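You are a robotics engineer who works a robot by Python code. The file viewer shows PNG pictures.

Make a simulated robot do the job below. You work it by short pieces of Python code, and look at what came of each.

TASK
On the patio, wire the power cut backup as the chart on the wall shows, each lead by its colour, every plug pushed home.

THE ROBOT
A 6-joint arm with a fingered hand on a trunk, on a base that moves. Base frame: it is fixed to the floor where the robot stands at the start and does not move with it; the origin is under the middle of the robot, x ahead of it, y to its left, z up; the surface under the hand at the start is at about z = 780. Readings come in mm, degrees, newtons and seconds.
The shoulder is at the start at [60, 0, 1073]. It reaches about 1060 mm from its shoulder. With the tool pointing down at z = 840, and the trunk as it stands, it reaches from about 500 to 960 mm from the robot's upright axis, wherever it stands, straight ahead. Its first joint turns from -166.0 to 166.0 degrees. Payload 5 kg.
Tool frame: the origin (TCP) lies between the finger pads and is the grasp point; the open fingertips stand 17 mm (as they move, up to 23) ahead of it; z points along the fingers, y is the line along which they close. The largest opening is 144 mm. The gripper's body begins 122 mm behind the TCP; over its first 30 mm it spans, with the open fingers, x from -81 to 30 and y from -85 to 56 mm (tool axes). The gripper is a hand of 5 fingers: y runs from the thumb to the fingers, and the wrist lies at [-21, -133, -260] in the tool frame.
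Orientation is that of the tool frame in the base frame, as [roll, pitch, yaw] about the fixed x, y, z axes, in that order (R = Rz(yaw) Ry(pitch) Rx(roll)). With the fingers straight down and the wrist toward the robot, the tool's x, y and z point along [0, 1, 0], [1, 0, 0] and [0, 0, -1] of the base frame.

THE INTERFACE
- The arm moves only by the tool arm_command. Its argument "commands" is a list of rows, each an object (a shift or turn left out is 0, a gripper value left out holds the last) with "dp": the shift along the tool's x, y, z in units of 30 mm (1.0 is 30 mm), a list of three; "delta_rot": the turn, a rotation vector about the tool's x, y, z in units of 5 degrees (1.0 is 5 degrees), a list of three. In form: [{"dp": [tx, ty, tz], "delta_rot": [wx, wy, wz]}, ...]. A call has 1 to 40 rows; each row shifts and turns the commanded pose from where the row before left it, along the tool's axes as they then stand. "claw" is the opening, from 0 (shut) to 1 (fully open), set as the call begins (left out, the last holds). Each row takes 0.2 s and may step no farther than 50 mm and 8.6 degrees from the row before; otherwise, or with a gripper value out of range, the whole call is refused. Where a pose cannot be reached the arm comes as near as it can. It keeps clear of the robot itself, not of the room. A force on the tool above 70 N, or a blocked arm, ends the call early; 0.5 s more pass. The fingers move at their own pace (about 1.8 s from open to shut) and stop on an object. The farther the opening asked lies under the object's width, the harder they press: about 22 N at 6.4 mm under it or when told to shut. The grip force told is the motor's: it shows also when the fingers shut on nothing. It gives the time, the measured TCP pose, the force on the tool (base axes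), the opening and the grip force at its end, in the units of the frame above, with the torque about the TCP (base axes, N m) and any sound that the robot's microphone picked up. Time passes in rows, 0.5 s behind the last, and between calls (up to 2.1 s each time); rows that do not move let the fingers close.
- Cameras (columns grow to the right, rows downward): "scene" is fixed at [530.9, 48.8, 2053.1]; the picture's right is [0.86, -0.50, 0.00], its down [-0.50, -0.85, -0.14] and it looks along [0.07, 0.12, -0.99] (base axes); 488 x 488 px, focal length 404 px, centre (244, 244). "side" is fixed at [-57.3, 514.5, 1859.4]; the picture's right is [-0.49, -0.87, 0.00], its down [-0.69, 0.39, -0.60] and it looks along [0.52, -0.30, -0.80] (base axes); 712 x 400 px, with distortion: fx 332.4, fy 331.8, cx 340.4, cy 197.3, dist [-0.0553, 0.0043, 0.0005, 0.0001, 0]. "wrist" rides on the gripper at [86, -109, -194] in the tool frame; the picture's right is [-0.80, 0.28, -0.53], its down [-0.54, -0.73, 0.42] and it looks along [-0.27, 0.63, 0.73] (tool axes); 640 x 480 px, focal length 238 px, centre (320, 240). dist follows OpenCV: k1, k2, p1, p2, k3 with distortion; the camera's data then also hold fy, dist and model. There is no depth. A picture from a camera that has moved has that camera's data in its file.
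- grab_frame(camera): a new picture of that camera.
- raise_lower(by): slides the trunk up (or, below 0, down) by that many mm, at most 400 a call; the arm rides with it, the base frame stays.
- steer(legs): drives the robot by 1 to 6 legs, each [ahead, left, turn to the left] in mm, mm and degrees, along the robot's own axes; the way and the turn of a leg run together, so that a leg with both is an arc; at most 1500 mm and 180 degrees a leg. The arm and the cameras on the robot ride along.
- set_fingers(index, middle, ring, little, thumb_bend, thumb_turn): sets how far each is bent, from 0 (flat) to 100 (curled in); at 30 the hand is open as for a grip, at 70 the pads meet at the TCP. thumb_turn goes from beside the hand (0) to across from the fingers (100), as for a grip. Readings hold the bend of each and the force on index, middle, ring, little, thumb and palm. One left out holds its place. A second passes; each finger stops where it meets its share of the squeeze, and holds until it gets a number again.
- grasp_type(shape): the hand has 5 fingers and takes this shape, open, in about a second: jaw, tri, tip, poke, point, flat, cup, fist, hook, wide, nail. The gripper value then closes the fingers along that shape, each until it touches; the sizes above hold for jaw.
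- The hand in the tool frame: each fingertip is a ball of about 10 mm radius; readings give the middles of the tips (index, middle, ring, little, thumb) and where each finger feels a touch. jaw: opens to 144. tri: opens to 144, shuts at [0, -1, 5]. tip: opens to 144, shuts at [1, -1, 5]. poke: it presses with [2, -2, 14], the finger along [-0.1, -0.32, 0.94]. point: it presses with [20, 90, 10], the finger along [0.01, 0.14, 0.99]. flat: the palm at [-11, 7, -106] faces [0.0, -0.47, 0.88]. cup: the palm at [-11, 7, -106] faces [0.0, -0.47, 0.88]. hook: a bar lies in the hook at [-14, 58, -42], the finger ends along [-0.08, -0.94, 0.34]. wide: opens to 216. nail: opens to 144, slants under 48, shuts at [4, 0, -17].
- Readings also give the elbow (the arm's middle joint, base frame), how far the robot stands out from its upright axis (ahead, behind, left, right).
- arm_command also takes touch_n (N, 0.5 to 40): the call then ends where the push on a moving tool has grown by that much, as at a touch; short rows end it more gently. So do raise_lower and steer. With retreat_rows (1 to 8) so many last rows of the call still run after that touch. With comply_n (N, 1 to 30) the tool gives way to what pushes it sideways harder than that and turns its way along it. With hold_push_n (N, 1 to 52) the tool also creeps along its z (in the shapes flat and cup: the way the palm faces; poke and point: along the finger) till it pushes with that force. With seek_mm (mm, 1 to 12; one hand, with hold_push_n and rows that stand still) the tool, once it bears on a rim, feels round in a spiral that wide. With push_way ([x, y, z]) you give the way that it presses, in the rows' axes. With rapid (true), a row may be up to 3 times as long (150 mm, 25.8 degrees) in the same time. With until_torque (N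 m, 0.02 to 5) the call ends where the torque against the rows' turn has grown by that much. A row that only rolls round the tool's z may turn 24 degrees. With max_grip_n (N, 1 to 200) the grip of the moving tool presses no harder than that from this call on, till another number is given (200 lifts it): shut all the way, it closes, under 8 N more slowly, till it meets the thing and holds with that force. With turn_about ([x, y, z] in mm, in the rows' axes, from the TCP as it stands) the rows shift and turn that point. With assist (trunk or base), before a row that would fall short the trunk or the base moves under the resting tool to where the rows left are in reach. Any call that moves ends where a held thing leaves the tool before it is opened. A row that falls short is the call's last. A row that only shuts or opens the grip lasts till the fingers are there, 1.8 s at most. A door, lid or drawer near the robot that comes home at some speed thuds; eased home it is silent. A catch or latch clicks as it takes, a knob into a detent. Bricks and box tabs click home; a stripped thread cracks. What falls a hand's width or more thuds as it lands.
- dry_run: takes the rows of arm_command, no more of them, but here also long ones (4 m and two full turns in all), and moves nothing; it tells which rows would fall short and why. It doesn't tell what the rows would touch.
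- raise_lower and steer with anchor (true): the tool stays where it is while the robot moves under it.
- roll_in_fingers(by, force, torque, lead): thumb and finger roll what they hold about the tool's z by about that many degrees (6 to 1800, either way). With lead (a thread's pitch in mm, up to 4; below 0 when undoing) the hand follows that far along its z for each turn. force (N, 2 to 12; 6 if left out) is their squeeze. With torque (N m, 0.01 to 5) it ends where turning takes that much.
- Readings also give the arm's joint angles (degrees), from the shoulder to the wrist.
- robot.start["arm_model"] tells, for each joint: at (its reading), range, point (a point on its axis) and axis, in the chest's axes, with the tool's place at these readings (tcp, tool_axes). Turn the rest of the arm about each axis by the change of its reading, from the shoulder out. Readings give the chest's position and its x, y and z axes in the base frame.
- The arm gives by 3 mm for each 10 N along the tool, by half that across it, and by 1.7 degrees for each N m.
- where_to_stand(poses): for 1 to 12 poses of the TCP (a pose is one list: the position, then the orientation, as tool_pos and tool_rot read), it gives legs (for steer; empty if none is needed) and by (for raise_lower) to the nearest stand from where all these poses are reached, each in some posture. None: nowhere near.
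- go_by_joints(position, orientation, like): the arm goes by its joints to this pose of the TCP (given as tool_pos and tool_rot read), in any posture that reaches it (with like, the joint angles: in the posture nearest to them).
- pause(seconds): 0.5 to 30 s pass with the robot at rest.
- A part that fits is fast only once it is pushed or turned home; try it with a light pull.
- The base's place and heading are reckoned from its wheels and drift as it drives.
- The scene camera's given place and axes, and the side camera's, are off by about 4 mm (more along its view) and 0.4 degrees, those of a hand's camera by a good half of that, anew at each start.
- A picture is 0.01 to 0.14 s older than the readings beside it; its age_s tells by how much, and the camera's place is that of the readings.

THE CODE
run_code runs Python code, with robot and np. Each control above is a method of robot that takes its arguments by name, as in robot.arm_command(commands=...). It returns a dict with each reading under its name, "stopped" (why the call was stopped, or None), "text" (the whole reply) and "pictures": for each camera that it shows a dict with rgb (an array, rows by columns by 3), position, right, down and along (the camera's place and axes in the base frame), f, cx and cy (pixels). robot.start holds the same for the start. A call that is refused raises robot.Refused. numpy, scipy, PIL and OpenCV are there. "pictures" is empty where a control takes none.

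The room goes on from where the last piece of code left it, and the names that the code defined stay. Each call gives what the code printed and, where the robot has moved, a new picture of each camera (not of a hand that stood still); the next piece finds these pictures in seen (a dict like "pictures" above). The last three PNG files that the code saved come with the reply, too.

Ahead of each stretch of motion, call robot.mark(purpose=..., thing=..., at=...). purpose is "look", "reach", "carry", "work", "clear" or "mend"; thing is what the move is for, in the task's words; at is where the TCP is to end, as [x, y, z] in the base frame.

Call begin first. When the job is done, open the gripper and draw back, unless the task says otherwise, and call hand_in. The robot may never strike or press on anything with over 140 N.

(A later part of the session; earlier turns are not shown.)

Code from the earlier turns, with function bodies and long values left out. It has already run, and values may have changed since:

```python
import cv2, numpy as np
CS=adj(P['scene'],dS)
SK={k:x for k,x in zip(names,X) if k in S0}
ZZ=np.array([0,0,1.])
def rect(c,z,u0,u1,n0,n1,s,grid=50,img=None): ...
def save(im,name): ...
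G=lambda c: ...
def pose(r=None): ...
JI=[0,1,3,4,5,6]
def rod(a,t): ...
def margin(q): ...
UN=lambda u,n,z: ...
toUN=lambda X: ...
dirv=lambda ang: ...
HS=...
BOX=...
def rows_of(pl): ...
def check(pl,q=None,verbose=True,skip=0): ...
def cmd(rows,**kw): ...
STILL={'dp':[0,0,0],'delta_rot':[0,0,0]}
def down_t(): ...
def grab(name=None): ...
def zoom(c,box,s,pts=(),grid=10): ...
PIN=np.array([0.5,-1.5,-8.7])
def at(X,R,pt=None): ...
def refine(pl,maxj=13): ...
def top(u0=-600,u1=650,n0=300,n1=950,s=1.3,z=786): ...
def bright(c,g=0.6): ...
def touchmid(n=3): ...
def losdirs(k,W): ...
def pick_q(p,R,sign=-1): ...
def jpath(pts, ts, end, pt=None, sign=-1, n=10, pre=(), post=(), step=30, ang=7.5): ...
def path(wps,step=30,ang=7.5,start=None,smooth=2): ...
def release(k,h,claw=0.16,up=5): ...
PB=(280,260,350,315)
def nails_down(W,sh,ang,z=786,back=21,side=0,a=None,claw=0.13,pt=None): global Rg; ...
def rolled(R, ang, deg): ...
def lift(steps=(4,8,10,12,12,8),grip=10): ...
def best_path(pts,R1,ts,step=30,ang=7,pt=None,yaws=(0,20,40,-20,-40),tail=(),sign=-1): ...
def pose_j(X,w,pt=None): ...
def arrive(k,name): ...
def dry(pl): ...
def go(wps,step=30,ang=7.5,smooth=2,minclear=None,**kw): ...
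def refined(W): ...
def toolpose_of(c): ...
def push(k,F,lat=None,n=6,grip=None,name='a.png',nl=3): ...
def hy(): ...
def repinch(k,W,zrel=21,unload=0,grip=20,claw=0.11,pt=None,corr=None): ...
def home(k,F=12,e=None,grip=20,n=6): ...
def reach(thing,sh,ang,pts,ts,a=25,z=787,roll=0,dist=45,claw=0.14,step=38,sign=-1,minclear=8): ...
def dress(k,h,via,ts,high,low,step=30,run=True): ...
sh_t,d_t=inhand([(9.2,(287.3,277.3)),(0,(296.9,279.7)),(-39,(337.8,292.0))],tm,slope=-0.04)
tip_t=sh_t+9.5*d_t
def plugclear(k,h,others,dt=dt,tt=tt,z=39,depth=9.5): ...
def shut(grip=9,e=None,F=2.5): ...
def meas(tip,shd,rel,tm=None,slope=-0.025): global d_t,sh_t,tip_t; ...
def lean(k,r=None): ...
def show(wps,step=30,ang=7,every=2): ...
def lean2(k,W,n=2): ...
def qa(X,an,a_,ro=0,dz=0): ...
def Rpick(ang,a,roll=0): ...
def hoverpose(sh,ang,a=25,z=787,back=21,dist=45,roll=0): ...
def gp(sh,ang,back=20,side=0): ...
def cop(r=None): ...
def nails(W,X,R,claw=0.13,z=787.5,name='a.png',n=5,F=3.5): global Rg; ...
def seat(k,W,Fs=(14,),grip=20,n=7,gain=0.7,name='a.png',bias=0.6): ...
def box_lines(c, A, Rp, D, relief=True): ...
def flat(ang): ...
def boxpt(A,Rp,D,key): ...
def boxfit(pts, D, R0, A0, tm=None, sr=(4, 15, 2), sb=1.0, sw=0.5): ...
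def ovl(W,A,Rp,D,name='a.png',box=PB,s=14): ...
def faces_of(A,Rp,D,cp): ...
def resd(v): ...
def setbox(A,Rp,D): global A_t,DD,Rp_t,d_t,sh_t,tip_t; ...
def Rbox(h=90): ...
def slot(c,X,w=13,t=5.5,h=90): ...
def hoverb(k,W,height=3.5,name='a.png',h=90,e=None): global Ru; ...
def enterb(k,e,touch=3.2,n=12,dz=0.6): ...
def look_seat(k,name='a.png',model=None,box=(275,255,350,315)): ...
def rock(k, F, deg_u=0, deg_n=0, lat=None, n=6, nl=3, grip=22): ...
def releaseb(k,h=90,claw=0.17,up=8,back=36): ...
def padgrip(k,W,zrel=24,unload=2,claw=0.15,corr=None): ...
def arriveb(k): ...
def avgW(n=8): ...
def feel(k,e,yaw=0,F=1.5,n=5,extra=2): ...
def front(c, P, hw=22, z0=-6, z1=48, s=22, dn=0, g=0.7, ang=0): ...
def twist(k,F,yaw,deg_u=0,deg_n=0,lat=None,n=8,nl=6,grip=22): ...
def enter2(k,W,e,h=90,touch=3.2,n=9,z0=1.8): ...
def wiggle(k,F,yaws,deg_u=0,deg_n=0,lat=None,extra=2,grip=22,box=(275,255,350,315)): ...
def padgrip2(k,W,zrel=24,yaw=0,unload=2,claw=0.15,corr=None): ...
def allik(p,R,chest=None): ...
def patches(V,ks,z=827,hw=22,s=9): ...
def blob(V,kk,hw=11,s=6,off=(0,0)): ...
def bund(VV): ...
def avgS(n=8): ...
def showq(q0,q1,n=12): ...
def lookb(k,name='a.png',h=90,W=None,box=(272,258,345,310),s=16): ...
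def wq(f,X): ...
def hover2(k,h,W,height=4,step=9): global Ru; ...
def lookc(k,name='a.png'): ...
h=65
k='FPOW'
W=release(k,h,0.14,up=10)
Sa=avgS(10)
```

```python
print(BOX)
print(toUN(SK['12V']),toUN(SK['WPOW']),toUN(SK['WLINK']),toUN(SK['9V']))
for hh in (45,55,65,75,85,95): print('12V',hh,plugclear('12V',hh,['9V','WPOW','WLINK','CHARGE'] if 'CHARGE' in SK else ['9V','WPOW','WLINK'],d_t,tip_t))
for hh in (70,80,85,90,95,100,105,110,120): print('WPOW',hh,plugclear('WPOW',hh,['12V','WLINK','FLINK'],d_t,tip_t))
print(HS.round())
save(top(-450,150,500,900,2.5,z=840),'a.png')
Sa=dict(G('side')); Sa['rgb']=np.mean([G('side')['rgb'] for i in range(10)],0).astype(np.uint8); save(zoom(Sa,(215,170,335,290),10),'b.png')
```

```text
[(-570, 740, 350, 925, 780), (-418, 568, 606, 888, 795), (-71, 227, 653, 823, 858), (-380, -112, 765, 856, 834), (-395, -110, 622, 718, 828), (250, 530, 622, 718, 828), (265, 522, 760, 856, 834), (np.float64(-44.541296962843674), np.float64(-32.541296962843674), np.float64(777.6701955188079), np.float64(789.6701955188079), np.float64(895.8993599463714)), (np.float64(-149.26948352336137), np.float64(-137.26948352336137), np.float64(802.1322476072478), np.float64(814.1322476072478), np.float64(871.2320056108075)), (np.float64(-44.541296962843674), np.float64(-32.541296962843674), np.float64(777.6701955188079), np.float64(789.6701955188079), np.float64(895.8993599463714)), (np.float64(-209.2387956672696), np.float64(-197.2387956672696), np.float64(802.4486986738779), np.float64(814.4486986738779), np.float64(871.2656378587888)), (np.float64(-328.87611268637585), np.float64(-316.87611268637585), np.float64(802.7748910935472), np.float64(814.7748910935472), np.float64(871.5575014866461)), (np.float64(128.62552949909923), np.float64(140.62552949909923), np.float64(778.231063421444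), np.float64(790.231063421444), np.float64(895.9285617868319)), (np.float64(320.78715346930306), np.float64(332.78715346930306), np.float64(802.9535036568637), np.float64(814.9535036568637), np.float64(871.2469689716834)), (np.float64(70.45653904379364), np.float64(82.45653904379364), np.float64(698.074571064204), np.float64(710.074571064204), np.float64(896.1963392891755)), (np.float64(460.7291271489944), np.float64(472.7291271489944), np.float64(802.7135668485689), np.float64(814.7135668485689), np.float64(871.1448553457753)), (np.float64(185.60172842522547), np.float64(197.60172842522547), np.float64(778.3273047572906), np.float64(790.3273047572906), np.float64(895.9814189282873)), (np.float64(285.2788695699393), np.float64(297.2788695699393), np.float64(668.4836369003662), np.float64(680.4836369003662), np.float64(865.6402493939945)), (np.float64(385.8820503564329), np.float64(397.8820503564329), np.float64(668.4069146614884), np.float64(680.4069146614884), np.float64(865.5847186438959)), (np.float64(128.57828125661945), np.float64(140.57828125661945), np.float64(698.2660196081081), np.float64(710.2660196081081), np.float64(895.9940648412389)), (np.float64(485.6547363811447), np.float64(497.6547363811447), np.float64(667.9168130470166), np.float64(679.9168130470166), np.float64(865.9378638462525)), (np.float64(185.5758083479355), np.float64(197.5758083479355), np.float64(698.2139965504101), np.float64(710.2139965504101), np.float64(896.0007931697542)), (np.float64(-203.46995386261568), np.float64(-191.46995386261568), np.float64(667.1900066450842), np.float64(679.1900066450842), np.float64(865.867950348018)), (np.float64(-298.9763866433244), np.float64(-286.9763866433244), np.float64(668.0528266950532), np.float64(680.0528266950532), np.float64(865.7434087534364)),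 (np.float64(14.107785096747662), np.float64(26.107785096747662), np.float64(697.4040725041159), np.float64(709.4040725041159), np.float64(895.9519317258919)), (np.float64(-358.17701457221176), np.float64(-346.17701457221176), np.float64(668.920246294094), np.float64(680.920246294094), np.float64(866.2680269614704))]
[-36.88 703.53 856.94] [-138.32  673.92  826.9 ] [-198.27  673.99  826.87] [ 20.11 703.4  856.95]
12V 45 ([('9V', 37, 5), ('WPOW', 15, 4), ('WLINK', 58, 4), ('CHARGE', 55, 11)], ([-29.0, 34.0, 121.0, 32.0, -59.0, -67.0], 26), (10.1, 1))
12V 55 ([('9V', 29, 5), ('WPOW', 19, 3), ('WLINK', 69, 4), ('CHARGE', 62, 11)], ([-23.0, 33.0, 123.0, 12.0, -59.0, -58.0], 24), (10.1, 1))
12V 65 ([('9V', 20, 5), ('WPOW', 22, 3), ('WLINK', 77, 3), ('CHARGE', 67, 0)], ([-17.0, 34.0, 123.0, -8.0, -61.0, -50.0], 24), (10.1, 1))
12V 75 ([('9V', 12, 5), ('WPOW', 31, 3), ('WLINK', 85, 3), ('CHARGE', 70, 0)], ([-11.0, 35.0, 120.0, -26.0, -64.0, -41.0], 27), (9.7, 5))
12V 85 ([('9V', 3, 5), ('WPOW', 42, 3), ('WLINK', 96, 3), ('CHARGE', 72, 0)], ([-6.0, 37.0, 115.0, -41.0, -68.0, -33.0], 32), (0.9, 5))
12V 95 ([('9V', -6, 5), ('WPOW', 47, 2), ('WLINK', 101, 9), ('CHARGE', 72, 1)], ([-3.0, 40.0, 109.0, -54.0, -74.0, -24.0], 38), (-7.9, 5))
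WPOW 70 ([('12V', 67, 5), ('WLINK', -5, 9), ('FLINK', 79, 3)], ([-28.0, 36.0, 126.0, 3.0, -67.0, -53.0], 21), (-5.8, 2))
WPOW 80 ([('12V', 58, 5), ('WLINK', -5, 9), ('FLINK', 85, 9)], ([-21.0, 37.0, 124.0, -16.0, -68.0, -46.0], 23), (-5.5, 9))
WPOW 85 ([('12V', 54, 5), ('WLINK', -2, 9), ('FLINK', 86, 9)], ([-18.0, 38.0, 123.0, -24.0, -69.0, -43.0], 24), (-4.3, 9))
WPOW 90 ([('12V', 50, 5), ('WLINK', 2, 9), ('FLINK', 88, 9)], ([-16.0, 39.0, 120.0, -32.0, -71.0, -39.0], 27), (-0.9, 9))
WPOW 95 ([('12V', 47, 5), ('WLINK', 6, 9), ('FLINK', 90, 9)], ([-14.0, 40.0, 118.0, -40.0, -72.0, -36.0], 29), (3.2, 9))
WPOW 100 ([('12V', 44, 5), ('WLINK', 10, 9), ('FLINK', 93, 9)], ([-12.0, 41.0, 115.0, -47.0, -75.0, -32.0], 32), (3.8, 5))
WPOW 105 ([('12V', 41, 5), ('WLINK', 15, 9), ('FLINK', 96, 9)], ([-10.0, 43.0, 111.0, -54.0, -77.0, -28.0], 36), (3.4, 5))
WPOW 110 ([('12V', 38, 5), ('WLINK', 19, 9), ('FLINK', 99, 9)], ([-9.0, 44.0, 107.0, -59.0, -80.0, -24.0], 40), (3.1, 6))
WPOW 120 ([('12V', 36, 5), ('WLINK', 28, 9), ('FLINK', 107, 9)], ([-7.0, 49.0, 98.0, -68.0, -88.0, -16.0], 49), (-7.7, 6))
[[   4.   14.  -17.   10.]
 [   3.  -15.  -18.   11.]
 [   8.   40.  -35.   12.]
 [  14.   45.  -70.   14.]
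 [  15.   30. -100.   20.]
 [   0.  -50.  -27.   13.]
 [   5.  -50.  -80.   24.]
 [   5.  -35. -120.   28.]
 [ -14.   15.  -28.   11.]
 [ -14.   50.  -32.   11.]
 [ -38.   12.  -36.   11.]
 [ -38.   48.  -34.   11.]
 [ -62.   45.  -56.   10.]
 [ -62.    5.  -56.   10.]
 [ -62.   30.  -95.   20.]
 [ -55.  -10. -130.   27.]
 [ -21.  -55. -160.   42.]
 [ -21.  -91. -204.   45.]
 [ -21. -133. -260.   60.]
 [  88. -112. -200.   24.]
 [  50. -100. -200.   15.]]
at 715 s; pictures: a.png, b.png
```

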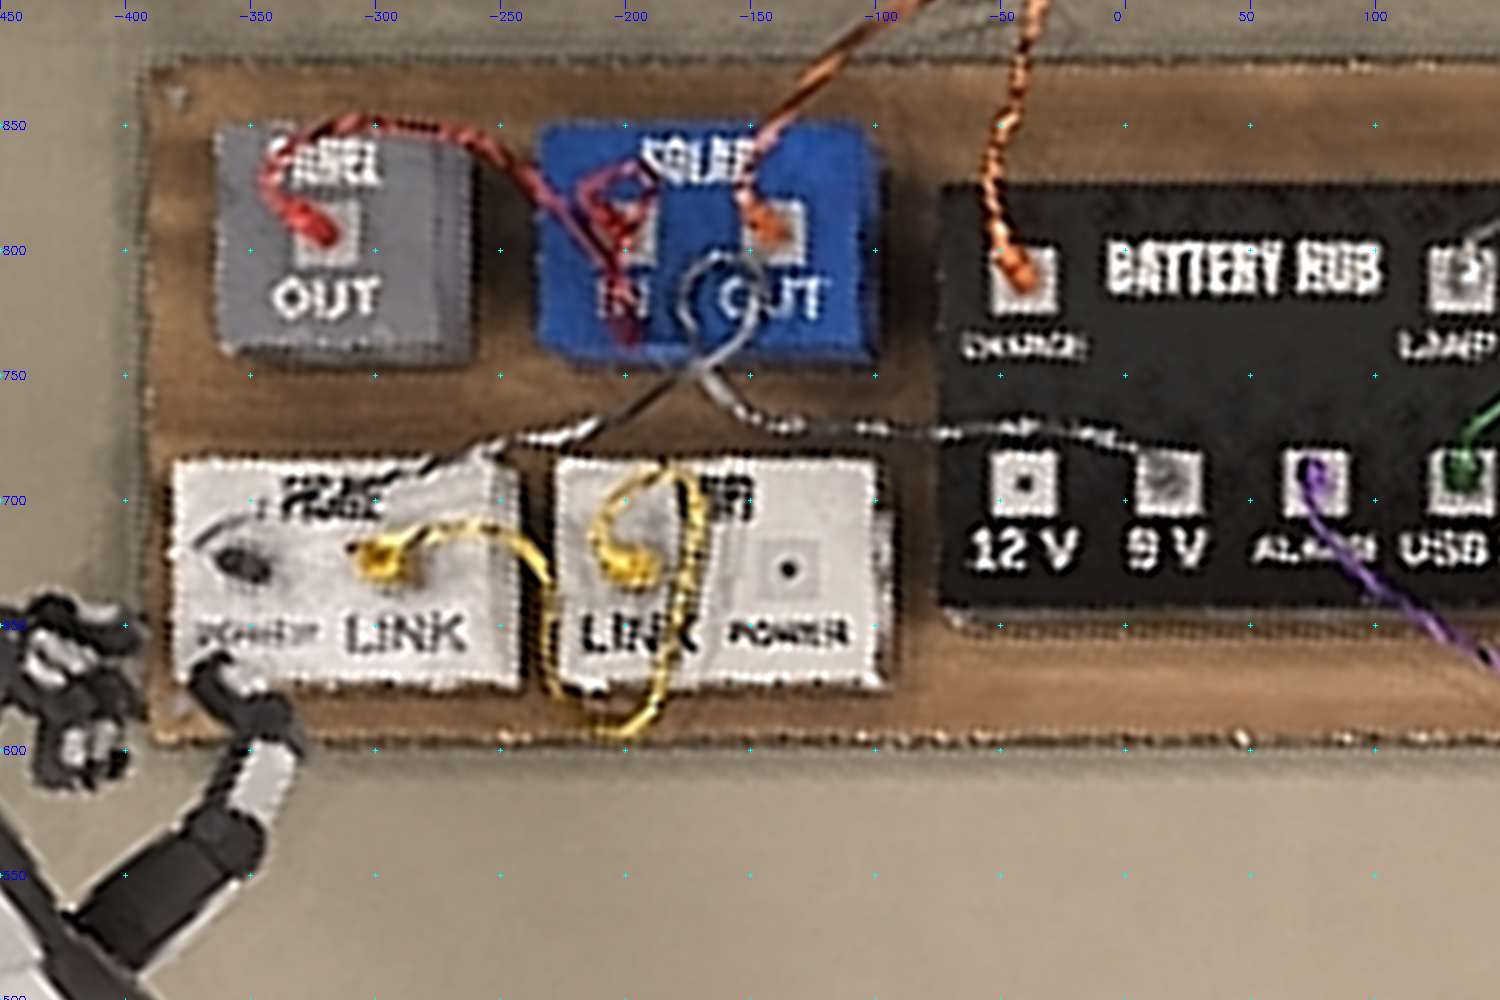

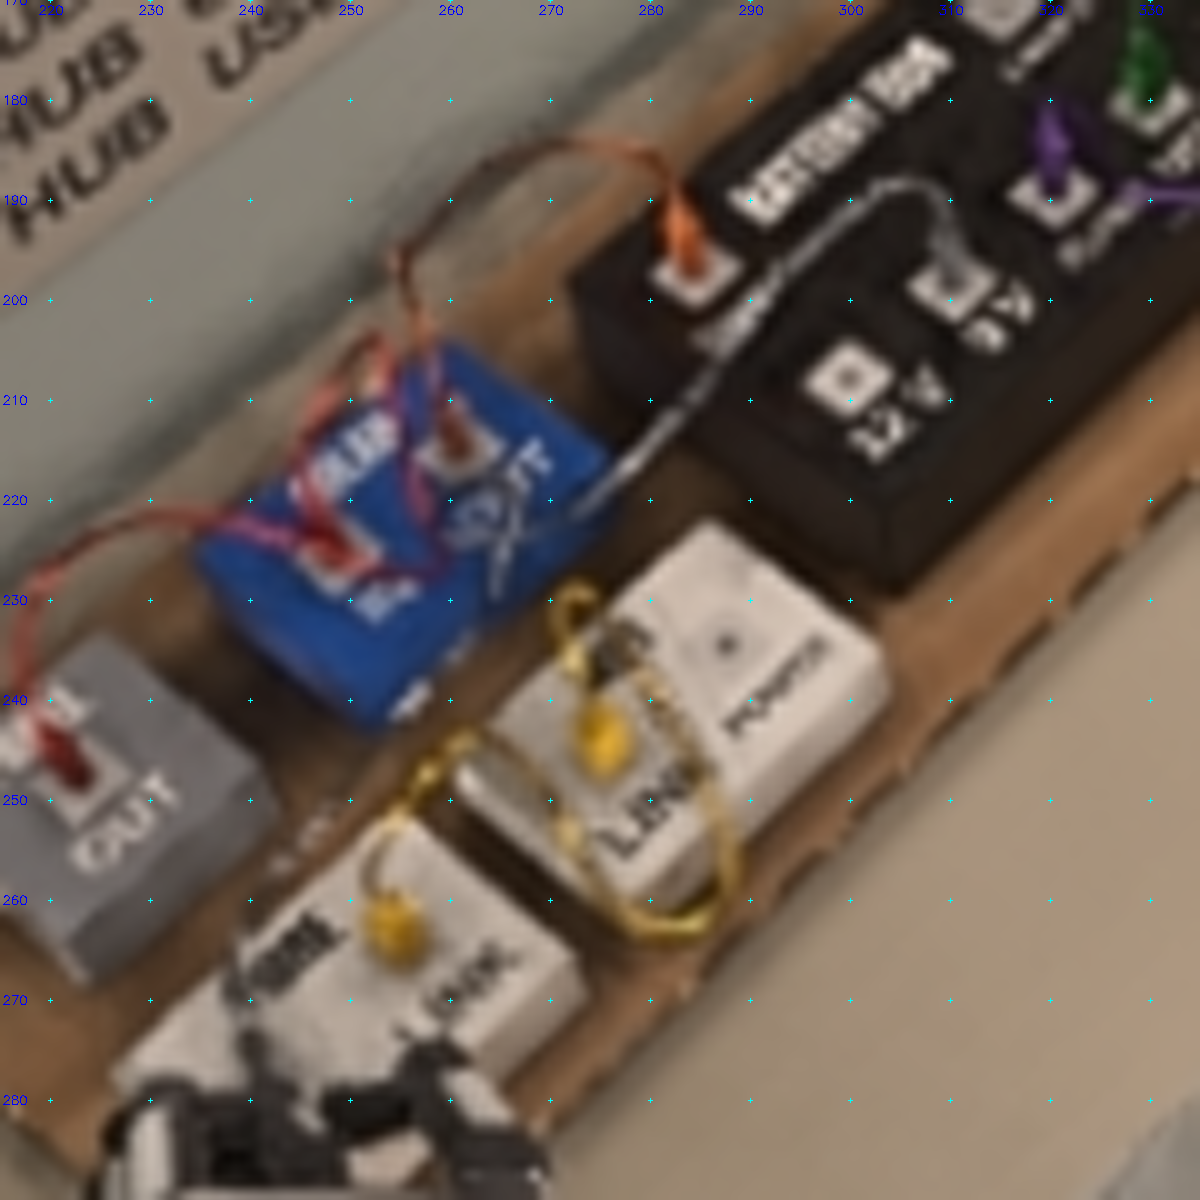

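```python
print(JI)
for X in [(320,385),(300,450),(230,500),(150,480)]:
    print(X)
    for a_ in (185,220,250,270,290,310,330,350,10):
        out=[]
        for pitch in (22,):
            p,R=at(UN(X[0],X[1],787),Rpick(a_,pitch,3.5),PIN)
            for sg in (-1,1):
                q=pick_q(p,R,sg); out.append(None if q is None else (q[JI].round().astype(int).tolist(),round(margin(q))))
        print('  ',a_,out)
```

```text
[0, 1, 3, 4, 5, 6]
(320, 385)
   185 [([43, 43, 100, -105, -69, 96], 47), ([43, 43, 100, 38, 69, -122], 47)]
   220 [([37, 54, 77, -114, -96, 100], 50), ([37, 54, 77, 8, 96, -138], 34)]
   250 [([30, 62, 62, -117, -118, 98], 46), ([30, 62, 62, -17, 118, -161], 11)]
   270 [([25, 65, 57, -121, -127, 93], 37), ([25, 65, 57, -32, 127, -178], -6)]
   290 [([20, 65, 58, -131, -129, 81], 33), ([20, 65, 58, -44, 129, 168], 4)]
   310 [([15, 61, 65, -145, -123, 65], 19), ([15, 61, 65, -51, 123, 160], 12)]
   330 [([10, 55, 75, -162, -112, 48], 2), ([10, 55, 75, -55, 112, 155], 17)]
   350 [([6, 49, 88, -180, -97, 33], -16), ([6, 49, 88, -59, 97, 154], 18)]
   10 [([3, 42, 101, 163, -82, 22], 1), ([3, 42, 101, -65, 82, 154], 18)]
(300, 450)
   185 [([36, 44, 97, -103, -65, 99], 50), ([36, 44, 97, 42, 65, -117], 50)]
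   220 [([31, 57, 72, -112, -95, 105], 52), ([31, 57, 72, 11, 95, -133], 39)]
   250 [([25, 68, 51, -111, -122, 107], 42), ([25, 68, 51, -16, 122, -157], 15)]
   270 [([20, 73, 41, -111, -138, 106], 26), ([20, 73, 41, -35, 138, -179], -7)]
   290 [([15, 74, 40, -116, -145, 97], 19), ([15, 74, 40, -51, 145, 162], 10)]
   310 [([10, 70, 48, -133, -137, 77], 27), ([10, 70, 48, -57, 137, 153], 19)]
   330 [([6, 63, 60, -153, -123, 56], 11), ([6, 63, 60, -59, 123, 150], 22)]
   350 [([2, 56, 75, -172, -107, 37], -8), ([2, 56, 75, -60, 107, 149], 23)]
   10 [([-1, 48, 89, 169, -90, 23], -5), ([-1, 48, 89, -64, 90, 150], 22)]
(230, 500)
   185 [([27, 41, 103, -98, -58, 96], 44), ([27, 41, 103, 51, 58, -115], 44)]
   220 [([24, 54, 78, -110, -88, 104], 54), ([24, 54, 78, 18, 88, -127], 45)]
   250 [([18, 65, 56, -112, -115, 107], 49), ([18, 65, 56, -8, 115, -149], 23)]
   270 [([13, 72, 44, -110, -132, 107], 32), ([13, 72, 44, -27, 132, -169], 3)]
   290 [([9, 75, 38, -112, -144, 103], 20), ([9, 75, 38, -46, 144, 169], 3)]
   310 [([4, 72, 43, -124, -143, 87], 21), ([4, 72, 43, -56, 143, 155], 17)]
   330 [([-1, 67, 54, -144, -130, 65], 20), ([-1, 67, 54, -59, 130, 151], 21)]
   350 [([-5, 59, 68, -164, -115, 45], 0), ([-5, 59, 68, -60, 115, 149], 23)]
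   10 [([-9, 52, 82, 178, -98, 29], -14), ([-9, 52, 82, -62, 98, 149], 23)]
(150, 480)
   185 [([23, 34, 117, -90, -53, 87], 30), ([23, 34, 117, 62, 53, -121], 30)]
   220 [([20, 45, 95, -110, -78, 96], 52), ([20, 45, 95, 26, 78, -128], 44)]
   250 [([14, 54, 77, -116, -100, 97], 48), ([14, 54, 77, 2, 100, -144], 28)]
   270 [([9, 59, 68, -119, -113, 95], 45), ([9, 59, 68, -13, 113, -159], 13)]
   290 [([4, 62, 63, -124, -122, 90], 40), ([4, 62, 63, -28, 122, -174], -2)]
   310 [([-2, 61, 64, -133, -125, 79], 31), ([-2, 61, 64, -40, 125, 172], 0)]
   330 [([-7, 58, 69, -146, -120, 65], 18), ([-7, 59, 69, -48, 120, 163], 9)]
   350 [([-12, 54, 79, -162, -110, 49], 2), ([-12, 54, 79, -53, 110, 158], 14)]
   10 [([-16, 48, 91, -179, -97, 35], -15), ([-16, 48, 90, -57, 97, 156], 16)]
at 715 s; pictures: none, as the robot has not moved
```

```python
LEAD='black'; sh=(321.5,384.3); ang=185
end=hoverpose(sh,ang,22,786,dist=45,roll=3.5)
pts=[UN(-362,600,915),UN(-200,575,985),UN(40,535,985),UN(235,440,900)]; ts=[0.05,0.3,0.62,0.92]
wps=jpath(pts,ts,end); show(wps,38,8,1)
```

```text
[-366.  642.  867.] plug [ 0.  0. -1.] fingers 65 -21 [-61.  38. 116.  47. -60. -74.] (28.3, 0)
[-365.  635.  875.] plug [-0.01  0.   -1.  ] fingers 66 -21 [-61.  37. 117.  46. -60. -72.] (34.6, 0)
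[-362.  616.  897.] plug [-0.06  0.01 -1.  ] fingers 69 -22 [-60.  32. 123.  42. -61. -68.] (57.5, 0)
[-345.  600.  920.] plug [-0.13 -0.   -0.99] fingers 73 -23 [-58.  26. 129.  36. -61. -61.] (81.3, 0)
[-314.  593.  936.] plug [-0.22 -0.02 -0.98] fingers 75 -26 [-53.  21. 134.  28. -62. -52.] (99.3, 0)
[-279.  587.  951.] plug [-0.31 -0.03 -0.95] fingers 78 -28 [-47.  16. 138.  20. -63. -42.] (113.5, 0)
[-244.  582.  966.] plug [-0.4  -0.04 -0.92] fingers 80 -30 [-41.  12. 142.  12. -63. -33.] (131.8, 1)
[-214.  577.  978.] plug [-0.47 -0.06 -0.88] fingers 82 -31 [-35.   9. 144.   5. -64. -25.] (139.7, 1)
[-177.  571.  984.] plug [-0.54 -0.07 -0.84] fingers 84 -34 [-28.   6. 146.  -3. -65. -16.] (150.1, 1)
[-140.  565.  985.] plug [-0.6  -0.09 -0.79] fingers 85 -36 [-21.   5. 147. -11. -65.  -7.] (157.4, 5)
[-103.  559.  985.] plug [-0.66 -0.11 -0.74] fingers 87 -39 [-14.   4. 147. -19. -66.   2.] (155.9, 1)
[-65. 553. 985.] plug [-0.71 -0.12 -0.69] fingers 89 -42 [ -6.   4. 147. -27. -67.  10.] (158.6, 1)
[-28. 546. 985.] plug [-0.76 -0.13 -0.64] fingers 91 -44 [  1.   4. 145. -34. -68.  19.] (163.4, 1)
[ 10. 540. 985.] plug [-0.8  -0.14 -0.58] fingers 93 -47 [  7.   5. 143. -42. -68.  28.] (168.2, 1)
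[ 45. 531. 980.] plug [-0.84 -0.16 -0.52] fingers 96 -50 [ 13.   6. 140. -50. -69.  37.] (171.2, 0)
[ 78. 517. 969.] plug [-0.87 -0.18 -0.45] fingers 101 -54 [ 19.   9. 137. -57. -70.  45.] (163.0, 5)
[109. 501. 955.] plug [-0.9  -0.21 -0.38] fingers 108 -58 [ 23.  11. 133. -65. -70.  54.] (151.7, 5)
[141. 486. 941.] plug [-0.93 -0.22 -0.3 ] fingers 115 -61 [ 27.  15. 129. -72. -71.  62.] (140.9, 5)
[173. 470. 927.] plug [-0.94 -0.24 -0.23] fingers 125 -65 [ 31.  18. 124. -80. -72.  71.] (130.7, 5)
[200. 457. 915.] plug [-0.95 -0.25 -0.18] fingers 135 -67 [ 33.  22. 119. -86. -72.  78.] (122.1, 5)
[231. 441. 901.] plug [-0.96 -0.25 -0.12] fingers 148 -69 [ 36.  25. 113. -93. -73.  85.] (111.5, 5)
[259. 423. 884.] plug [-0.97 -0.23 -0.08] fingers 158 -69 [ 38.  29. 109. -97. -73.  90.] (98.1, 5)
[287. 403. 867.] plug [-0.98 -0.19 -0.04] fingers 164 -69 [  41.   32.  106. -100.  -74.   94.] (82.8, 5)
[314. 384. 849.] plug [-0.99 -0.15 -0.01] fingers 171 -69 [  43.   35.  102. -104.  -74.   98.] (66.2, 1)
[335. 368. 836.] plug [-0.99 -0.12  0.01] fingers 175 -68 [  45.   38.   99. -106.  -74.  100.] (53.0, 1)
[343. 363. 831.] plug [-0.99 -0.11  0.02] fingers 176 -68 [  46.   39.   98. -107.  -74.  101.] (48.3, 1)
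rows 25 ik True margin -0 jump 9 |j6|min 60 clear (28.3, 0) end [  46.   39.   98. -107.  -74.  101.]
at 715 s; pictures: none, as the robot has not moved
```

```python
pts=[UN(-360,610,925),UN(-200,610,1000),UN(40,565,995),UN(235,445,900)]
wps=jpath(pts,ts,end); ok,q,cl,j=check(refine(path(wps,38,8,smooth=2)))
W=reach('black plug (first end)',sh,ang,pts,ts,a=22,z=786,roll=3.5,claw=0.135)
```

```text
rows 26 ik True margin 5 jump 9 |j6|min 60 clear (28.3, 0) end [  46.   39.   98. -107.  -74.  101.]
rows 26 ik True margin 5 jump 9 |j6|min 60 clear (28.3, 0) end [  46.   39.   98. -107.  -74.  101.]
t 720.9 unz [339.66 368.2  823.9 ] rot [176.3, -21.9, 118.5] F(unz) [-1.47  0.37  0.1 ] T [-0.01, -0.01, 0.01] gap 20.7 grip 0.1 ff [0.0, 0.0, 0.1, 0.0, 0.1, 0.0] stop None ["joints allow a turn about the tool's z of: [60.0, -190.0]"]
at 721 s; pictures: scene, wrist, side, a.png
```

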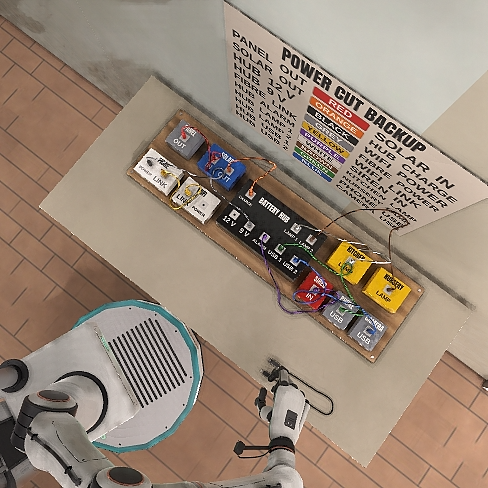

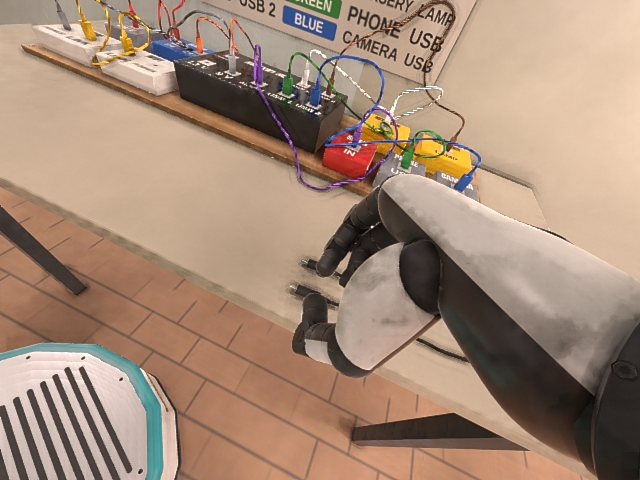

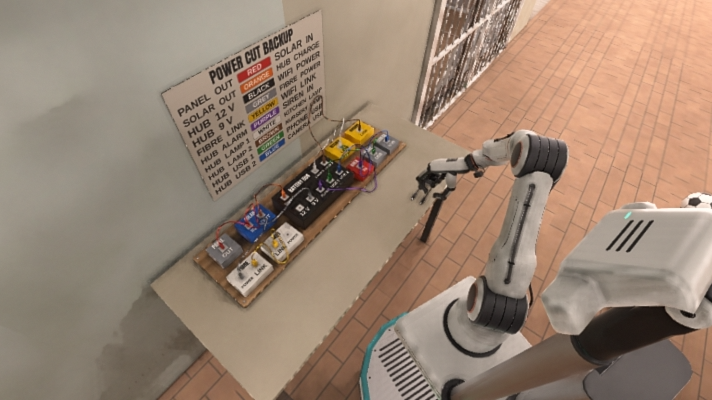

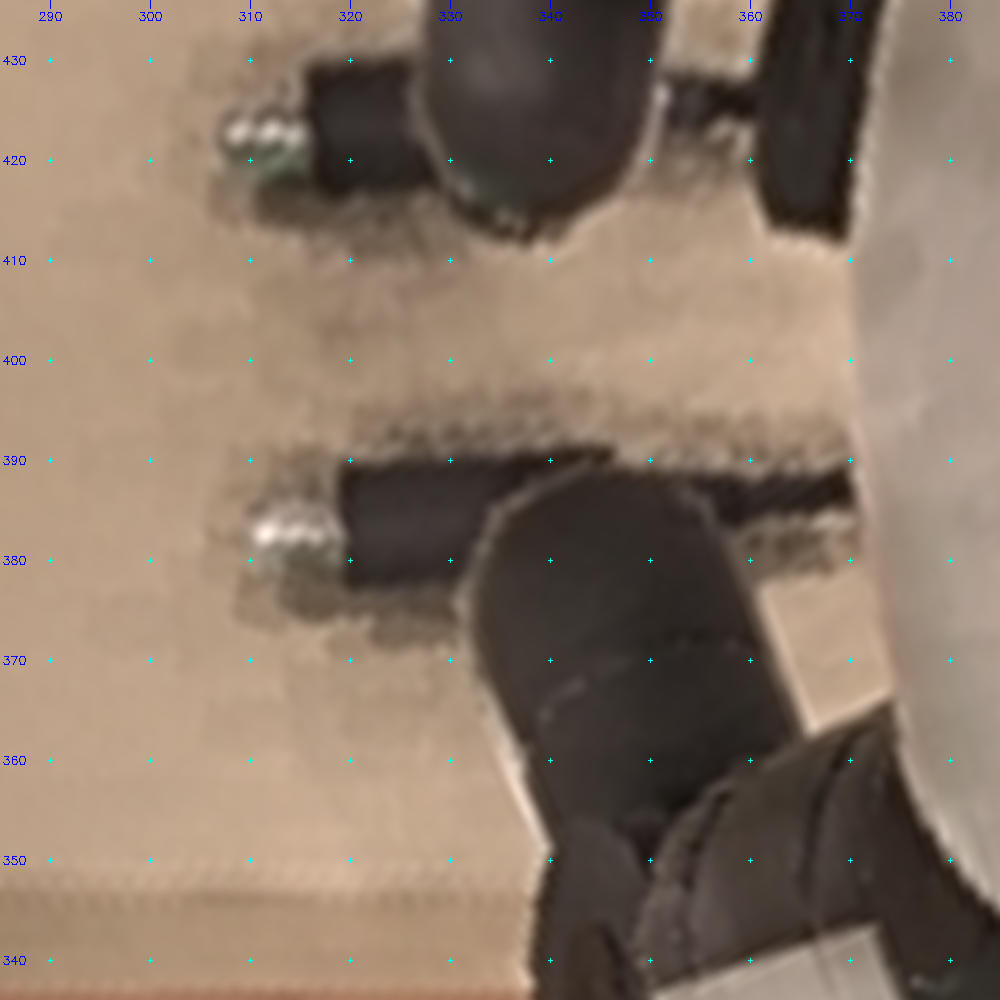

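```python
sh=(319.2,383.4); ang=184.3
W=nails(W,gp(sh,ang,19.5,0),Rpick(ang,22,3.5),claw=0.13,F=3,z=787)
```

```text
rows 6 ik True margin 49 jump 1 |j6|min 70 clear (4.7, 1) end [  44.   44.   97. -105.  -70.   97.]
t 722.5 unz [334.83 385.29 780.3 ] rot [176.2, -21.8, 117.1] F(unz) [-0.08  0.35  0.1 ] T [-0.02, 0.01, -0.01] gap 19.5 grip 0.0 ff [0.2, 0.0, 0.0, 0.0, 0.0, 0.1] stop None ['touch: [[-1.4, 36.6, -11.8], -, -, -, -]', "joints allow a turn about the tool's z of: [60.0, -190.0]"]
t 723.8 unz [335.61 385.09 778.1 ] rot [176.2, -21.6, 117.1] F(unz) [-1.15 -0.73  3.7 ] T [0.02, -0.1, 0.0] gap 19.2 grip 0.2 ff [2.9, 0.0, 0.0, 0.0, 0.0, 0.1] stop None ['mean force: [-0.37, -0.17, 2.32]', 'touch: [[-1.4, 38.4, -12.3], -, -, -, -]', "joints allow a turn about the tool's z of: [60.0, -190.0]"]
pin [337.87 383.08 786.11] cop (array([-7., 27., -1.]), array([341., 412., 778.]))
at 724 s; pictures: scene, wrist, side, a.png
```

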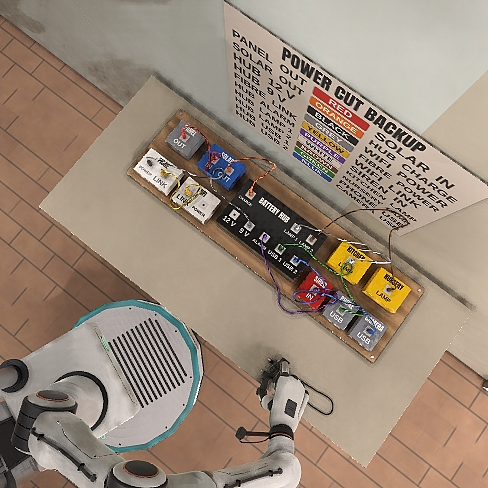

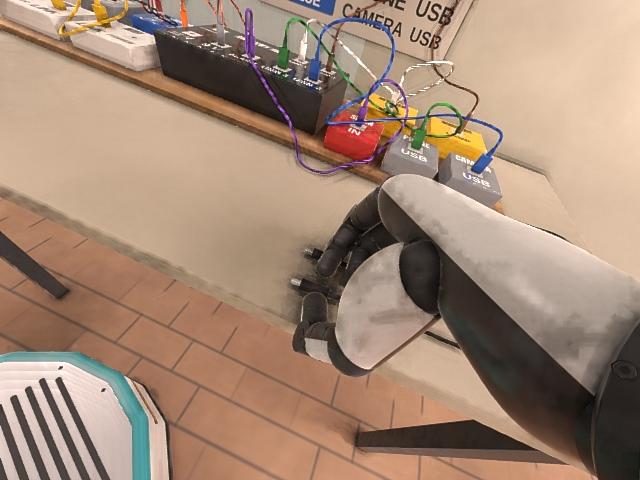

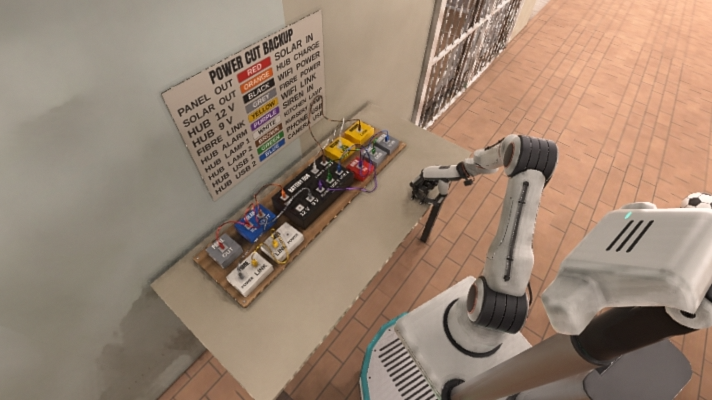

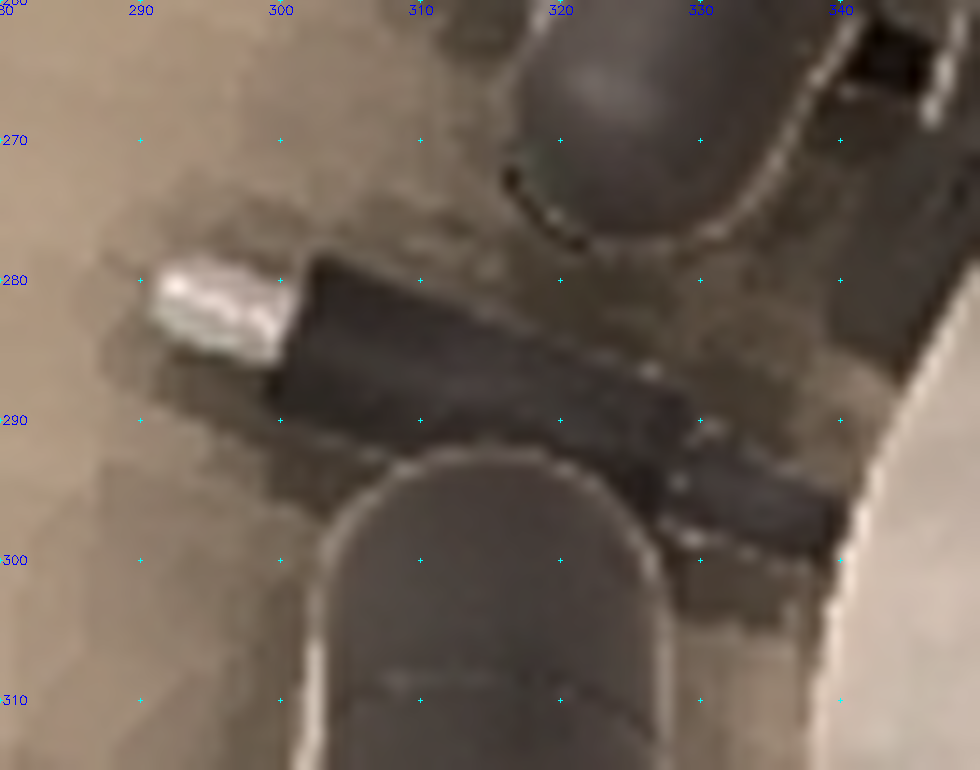

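```python
p,R=pose(); X=p+R@PIN
R1=rod(dirv(ang),np.radians(-1.2))@R; Rm=rod(dirv(ang),np.radians(-0.6))@R
pl=[(p,R),at(X-0.5*dirv(ang),Rm,PIN),at(X-1.0*dirv(ang),R1,PIN)]
rows=rows_of(pl)+[STILL]*3; print(rows)
r=cmd(rows,claw=0.0,max_grip_n=9,hold_push_n=2.8,push_way=down_t()); p,R=pose(); print('pin',toUN(p+R@PIN))
W=grab(); save(zoom(bright(W,.85),PB,14),'b.png')
```

```text
[{'dp': [-0.015280464710593682, 0.0029628367193247893, -0.00664249659688615], 'delta_rot': [-0.11155143870766918, 0.0005635239540649587, -0.04422622483326253]}, {'dp': [-0.01528046471059738, 0.0029628367193244836, -0.006642496596882955], 'delta_rot': [-0.11155143870766922, 0.0005635239540646847, -0.04422622483326273]}, {'dp': [0, 0, 0], 'delta_rot': [0, 0, 0]}, {'dp': [0, 0, 0], 'delta_rot': [0, 0, 0]}, {'dp': [0, 0, 0], 'delta_rot': [0, 0, 0]}]
t 725.4 unz [336.54 385.8  777.6 ] rot [174.6, -21.8, 117.7] F(unz) [-0.56  0.22  3.5 ] T [0.0, -0.11, -0.02] gap 4.4 grip 9.2 ff [11.4, 0.0, 0.0, 0.0, 6.9, 0.1] stop None ['mean force: [-0.05, 0.4, 3.0]', 'touch: [[-1.1, 4.7, -8.2], -, -, -, [0.6, -6.6, -8.2]]', "joints allow a turn about the tool's z of: [60.0, -190.0]"]
pin [339.46 383.78 785.7 ]
at 725 s; pictures: scene, wrist, side, b.png
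```

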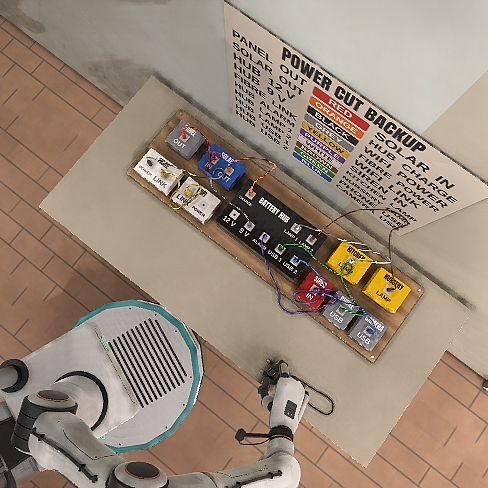

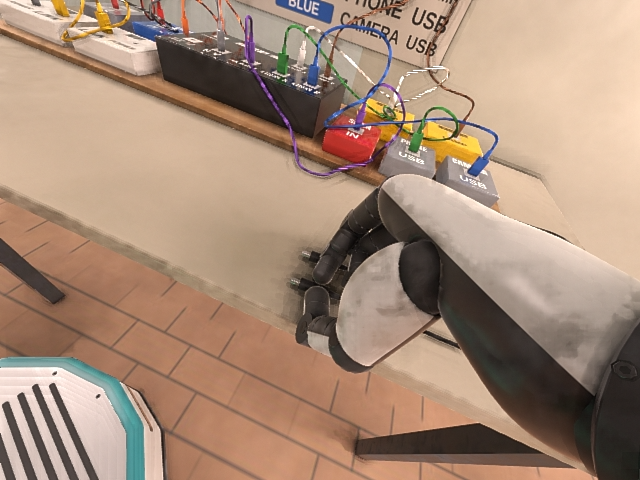

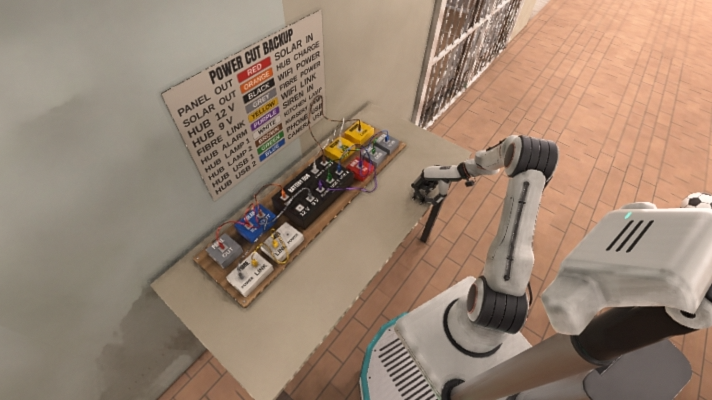

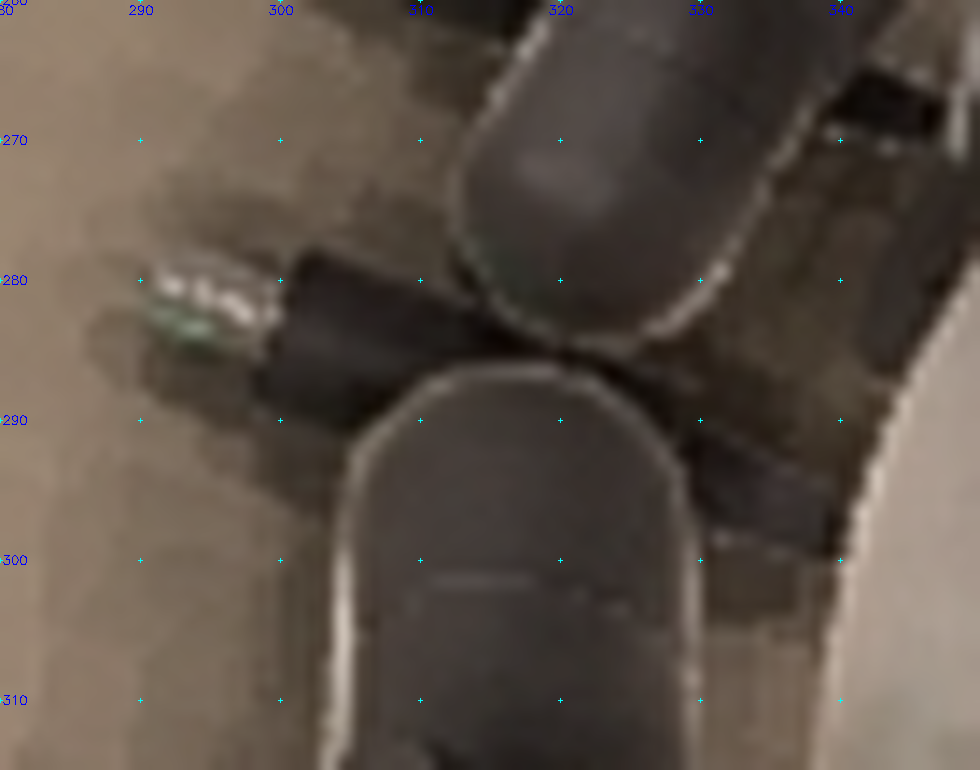

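```python
k='12V'
robot.mark(purpose='carry',thing='black plug to HUB 12 V',at=(SK[k]+25*ZZ).round().tolist())
W=lift(grip=10)
Wa=avgW(8); save(zoom(bright(Wa,.8),(278,260,348,308),20),'a.png')
print(touchmid(1)); save(top(100,650,330,700,2.5),'b.png')
```

```text
t 727.1 unz [336.65 386.62 832.1 ] rot [174.7, -21.8, 117.7] F(unz) [ 0.91  0.39 -0.9 ] T [-0.04, 0.05, -0.04] gap 5.1 grip 4.7 ff [3.9, 0.0, 0.0, 0.0, 3.7, 0.0] stop None ['touch: [[-1.0, 4.1, -7.9], -, -, -, [0.3, -7.1, -8.2]]', "joints allow a turn about the tool's z of: [60.0, -110.0]"]
[-0.35 -1.5  -8.05]
at 727 s; pictures: scene, wrist, side, a.png, b.png
```

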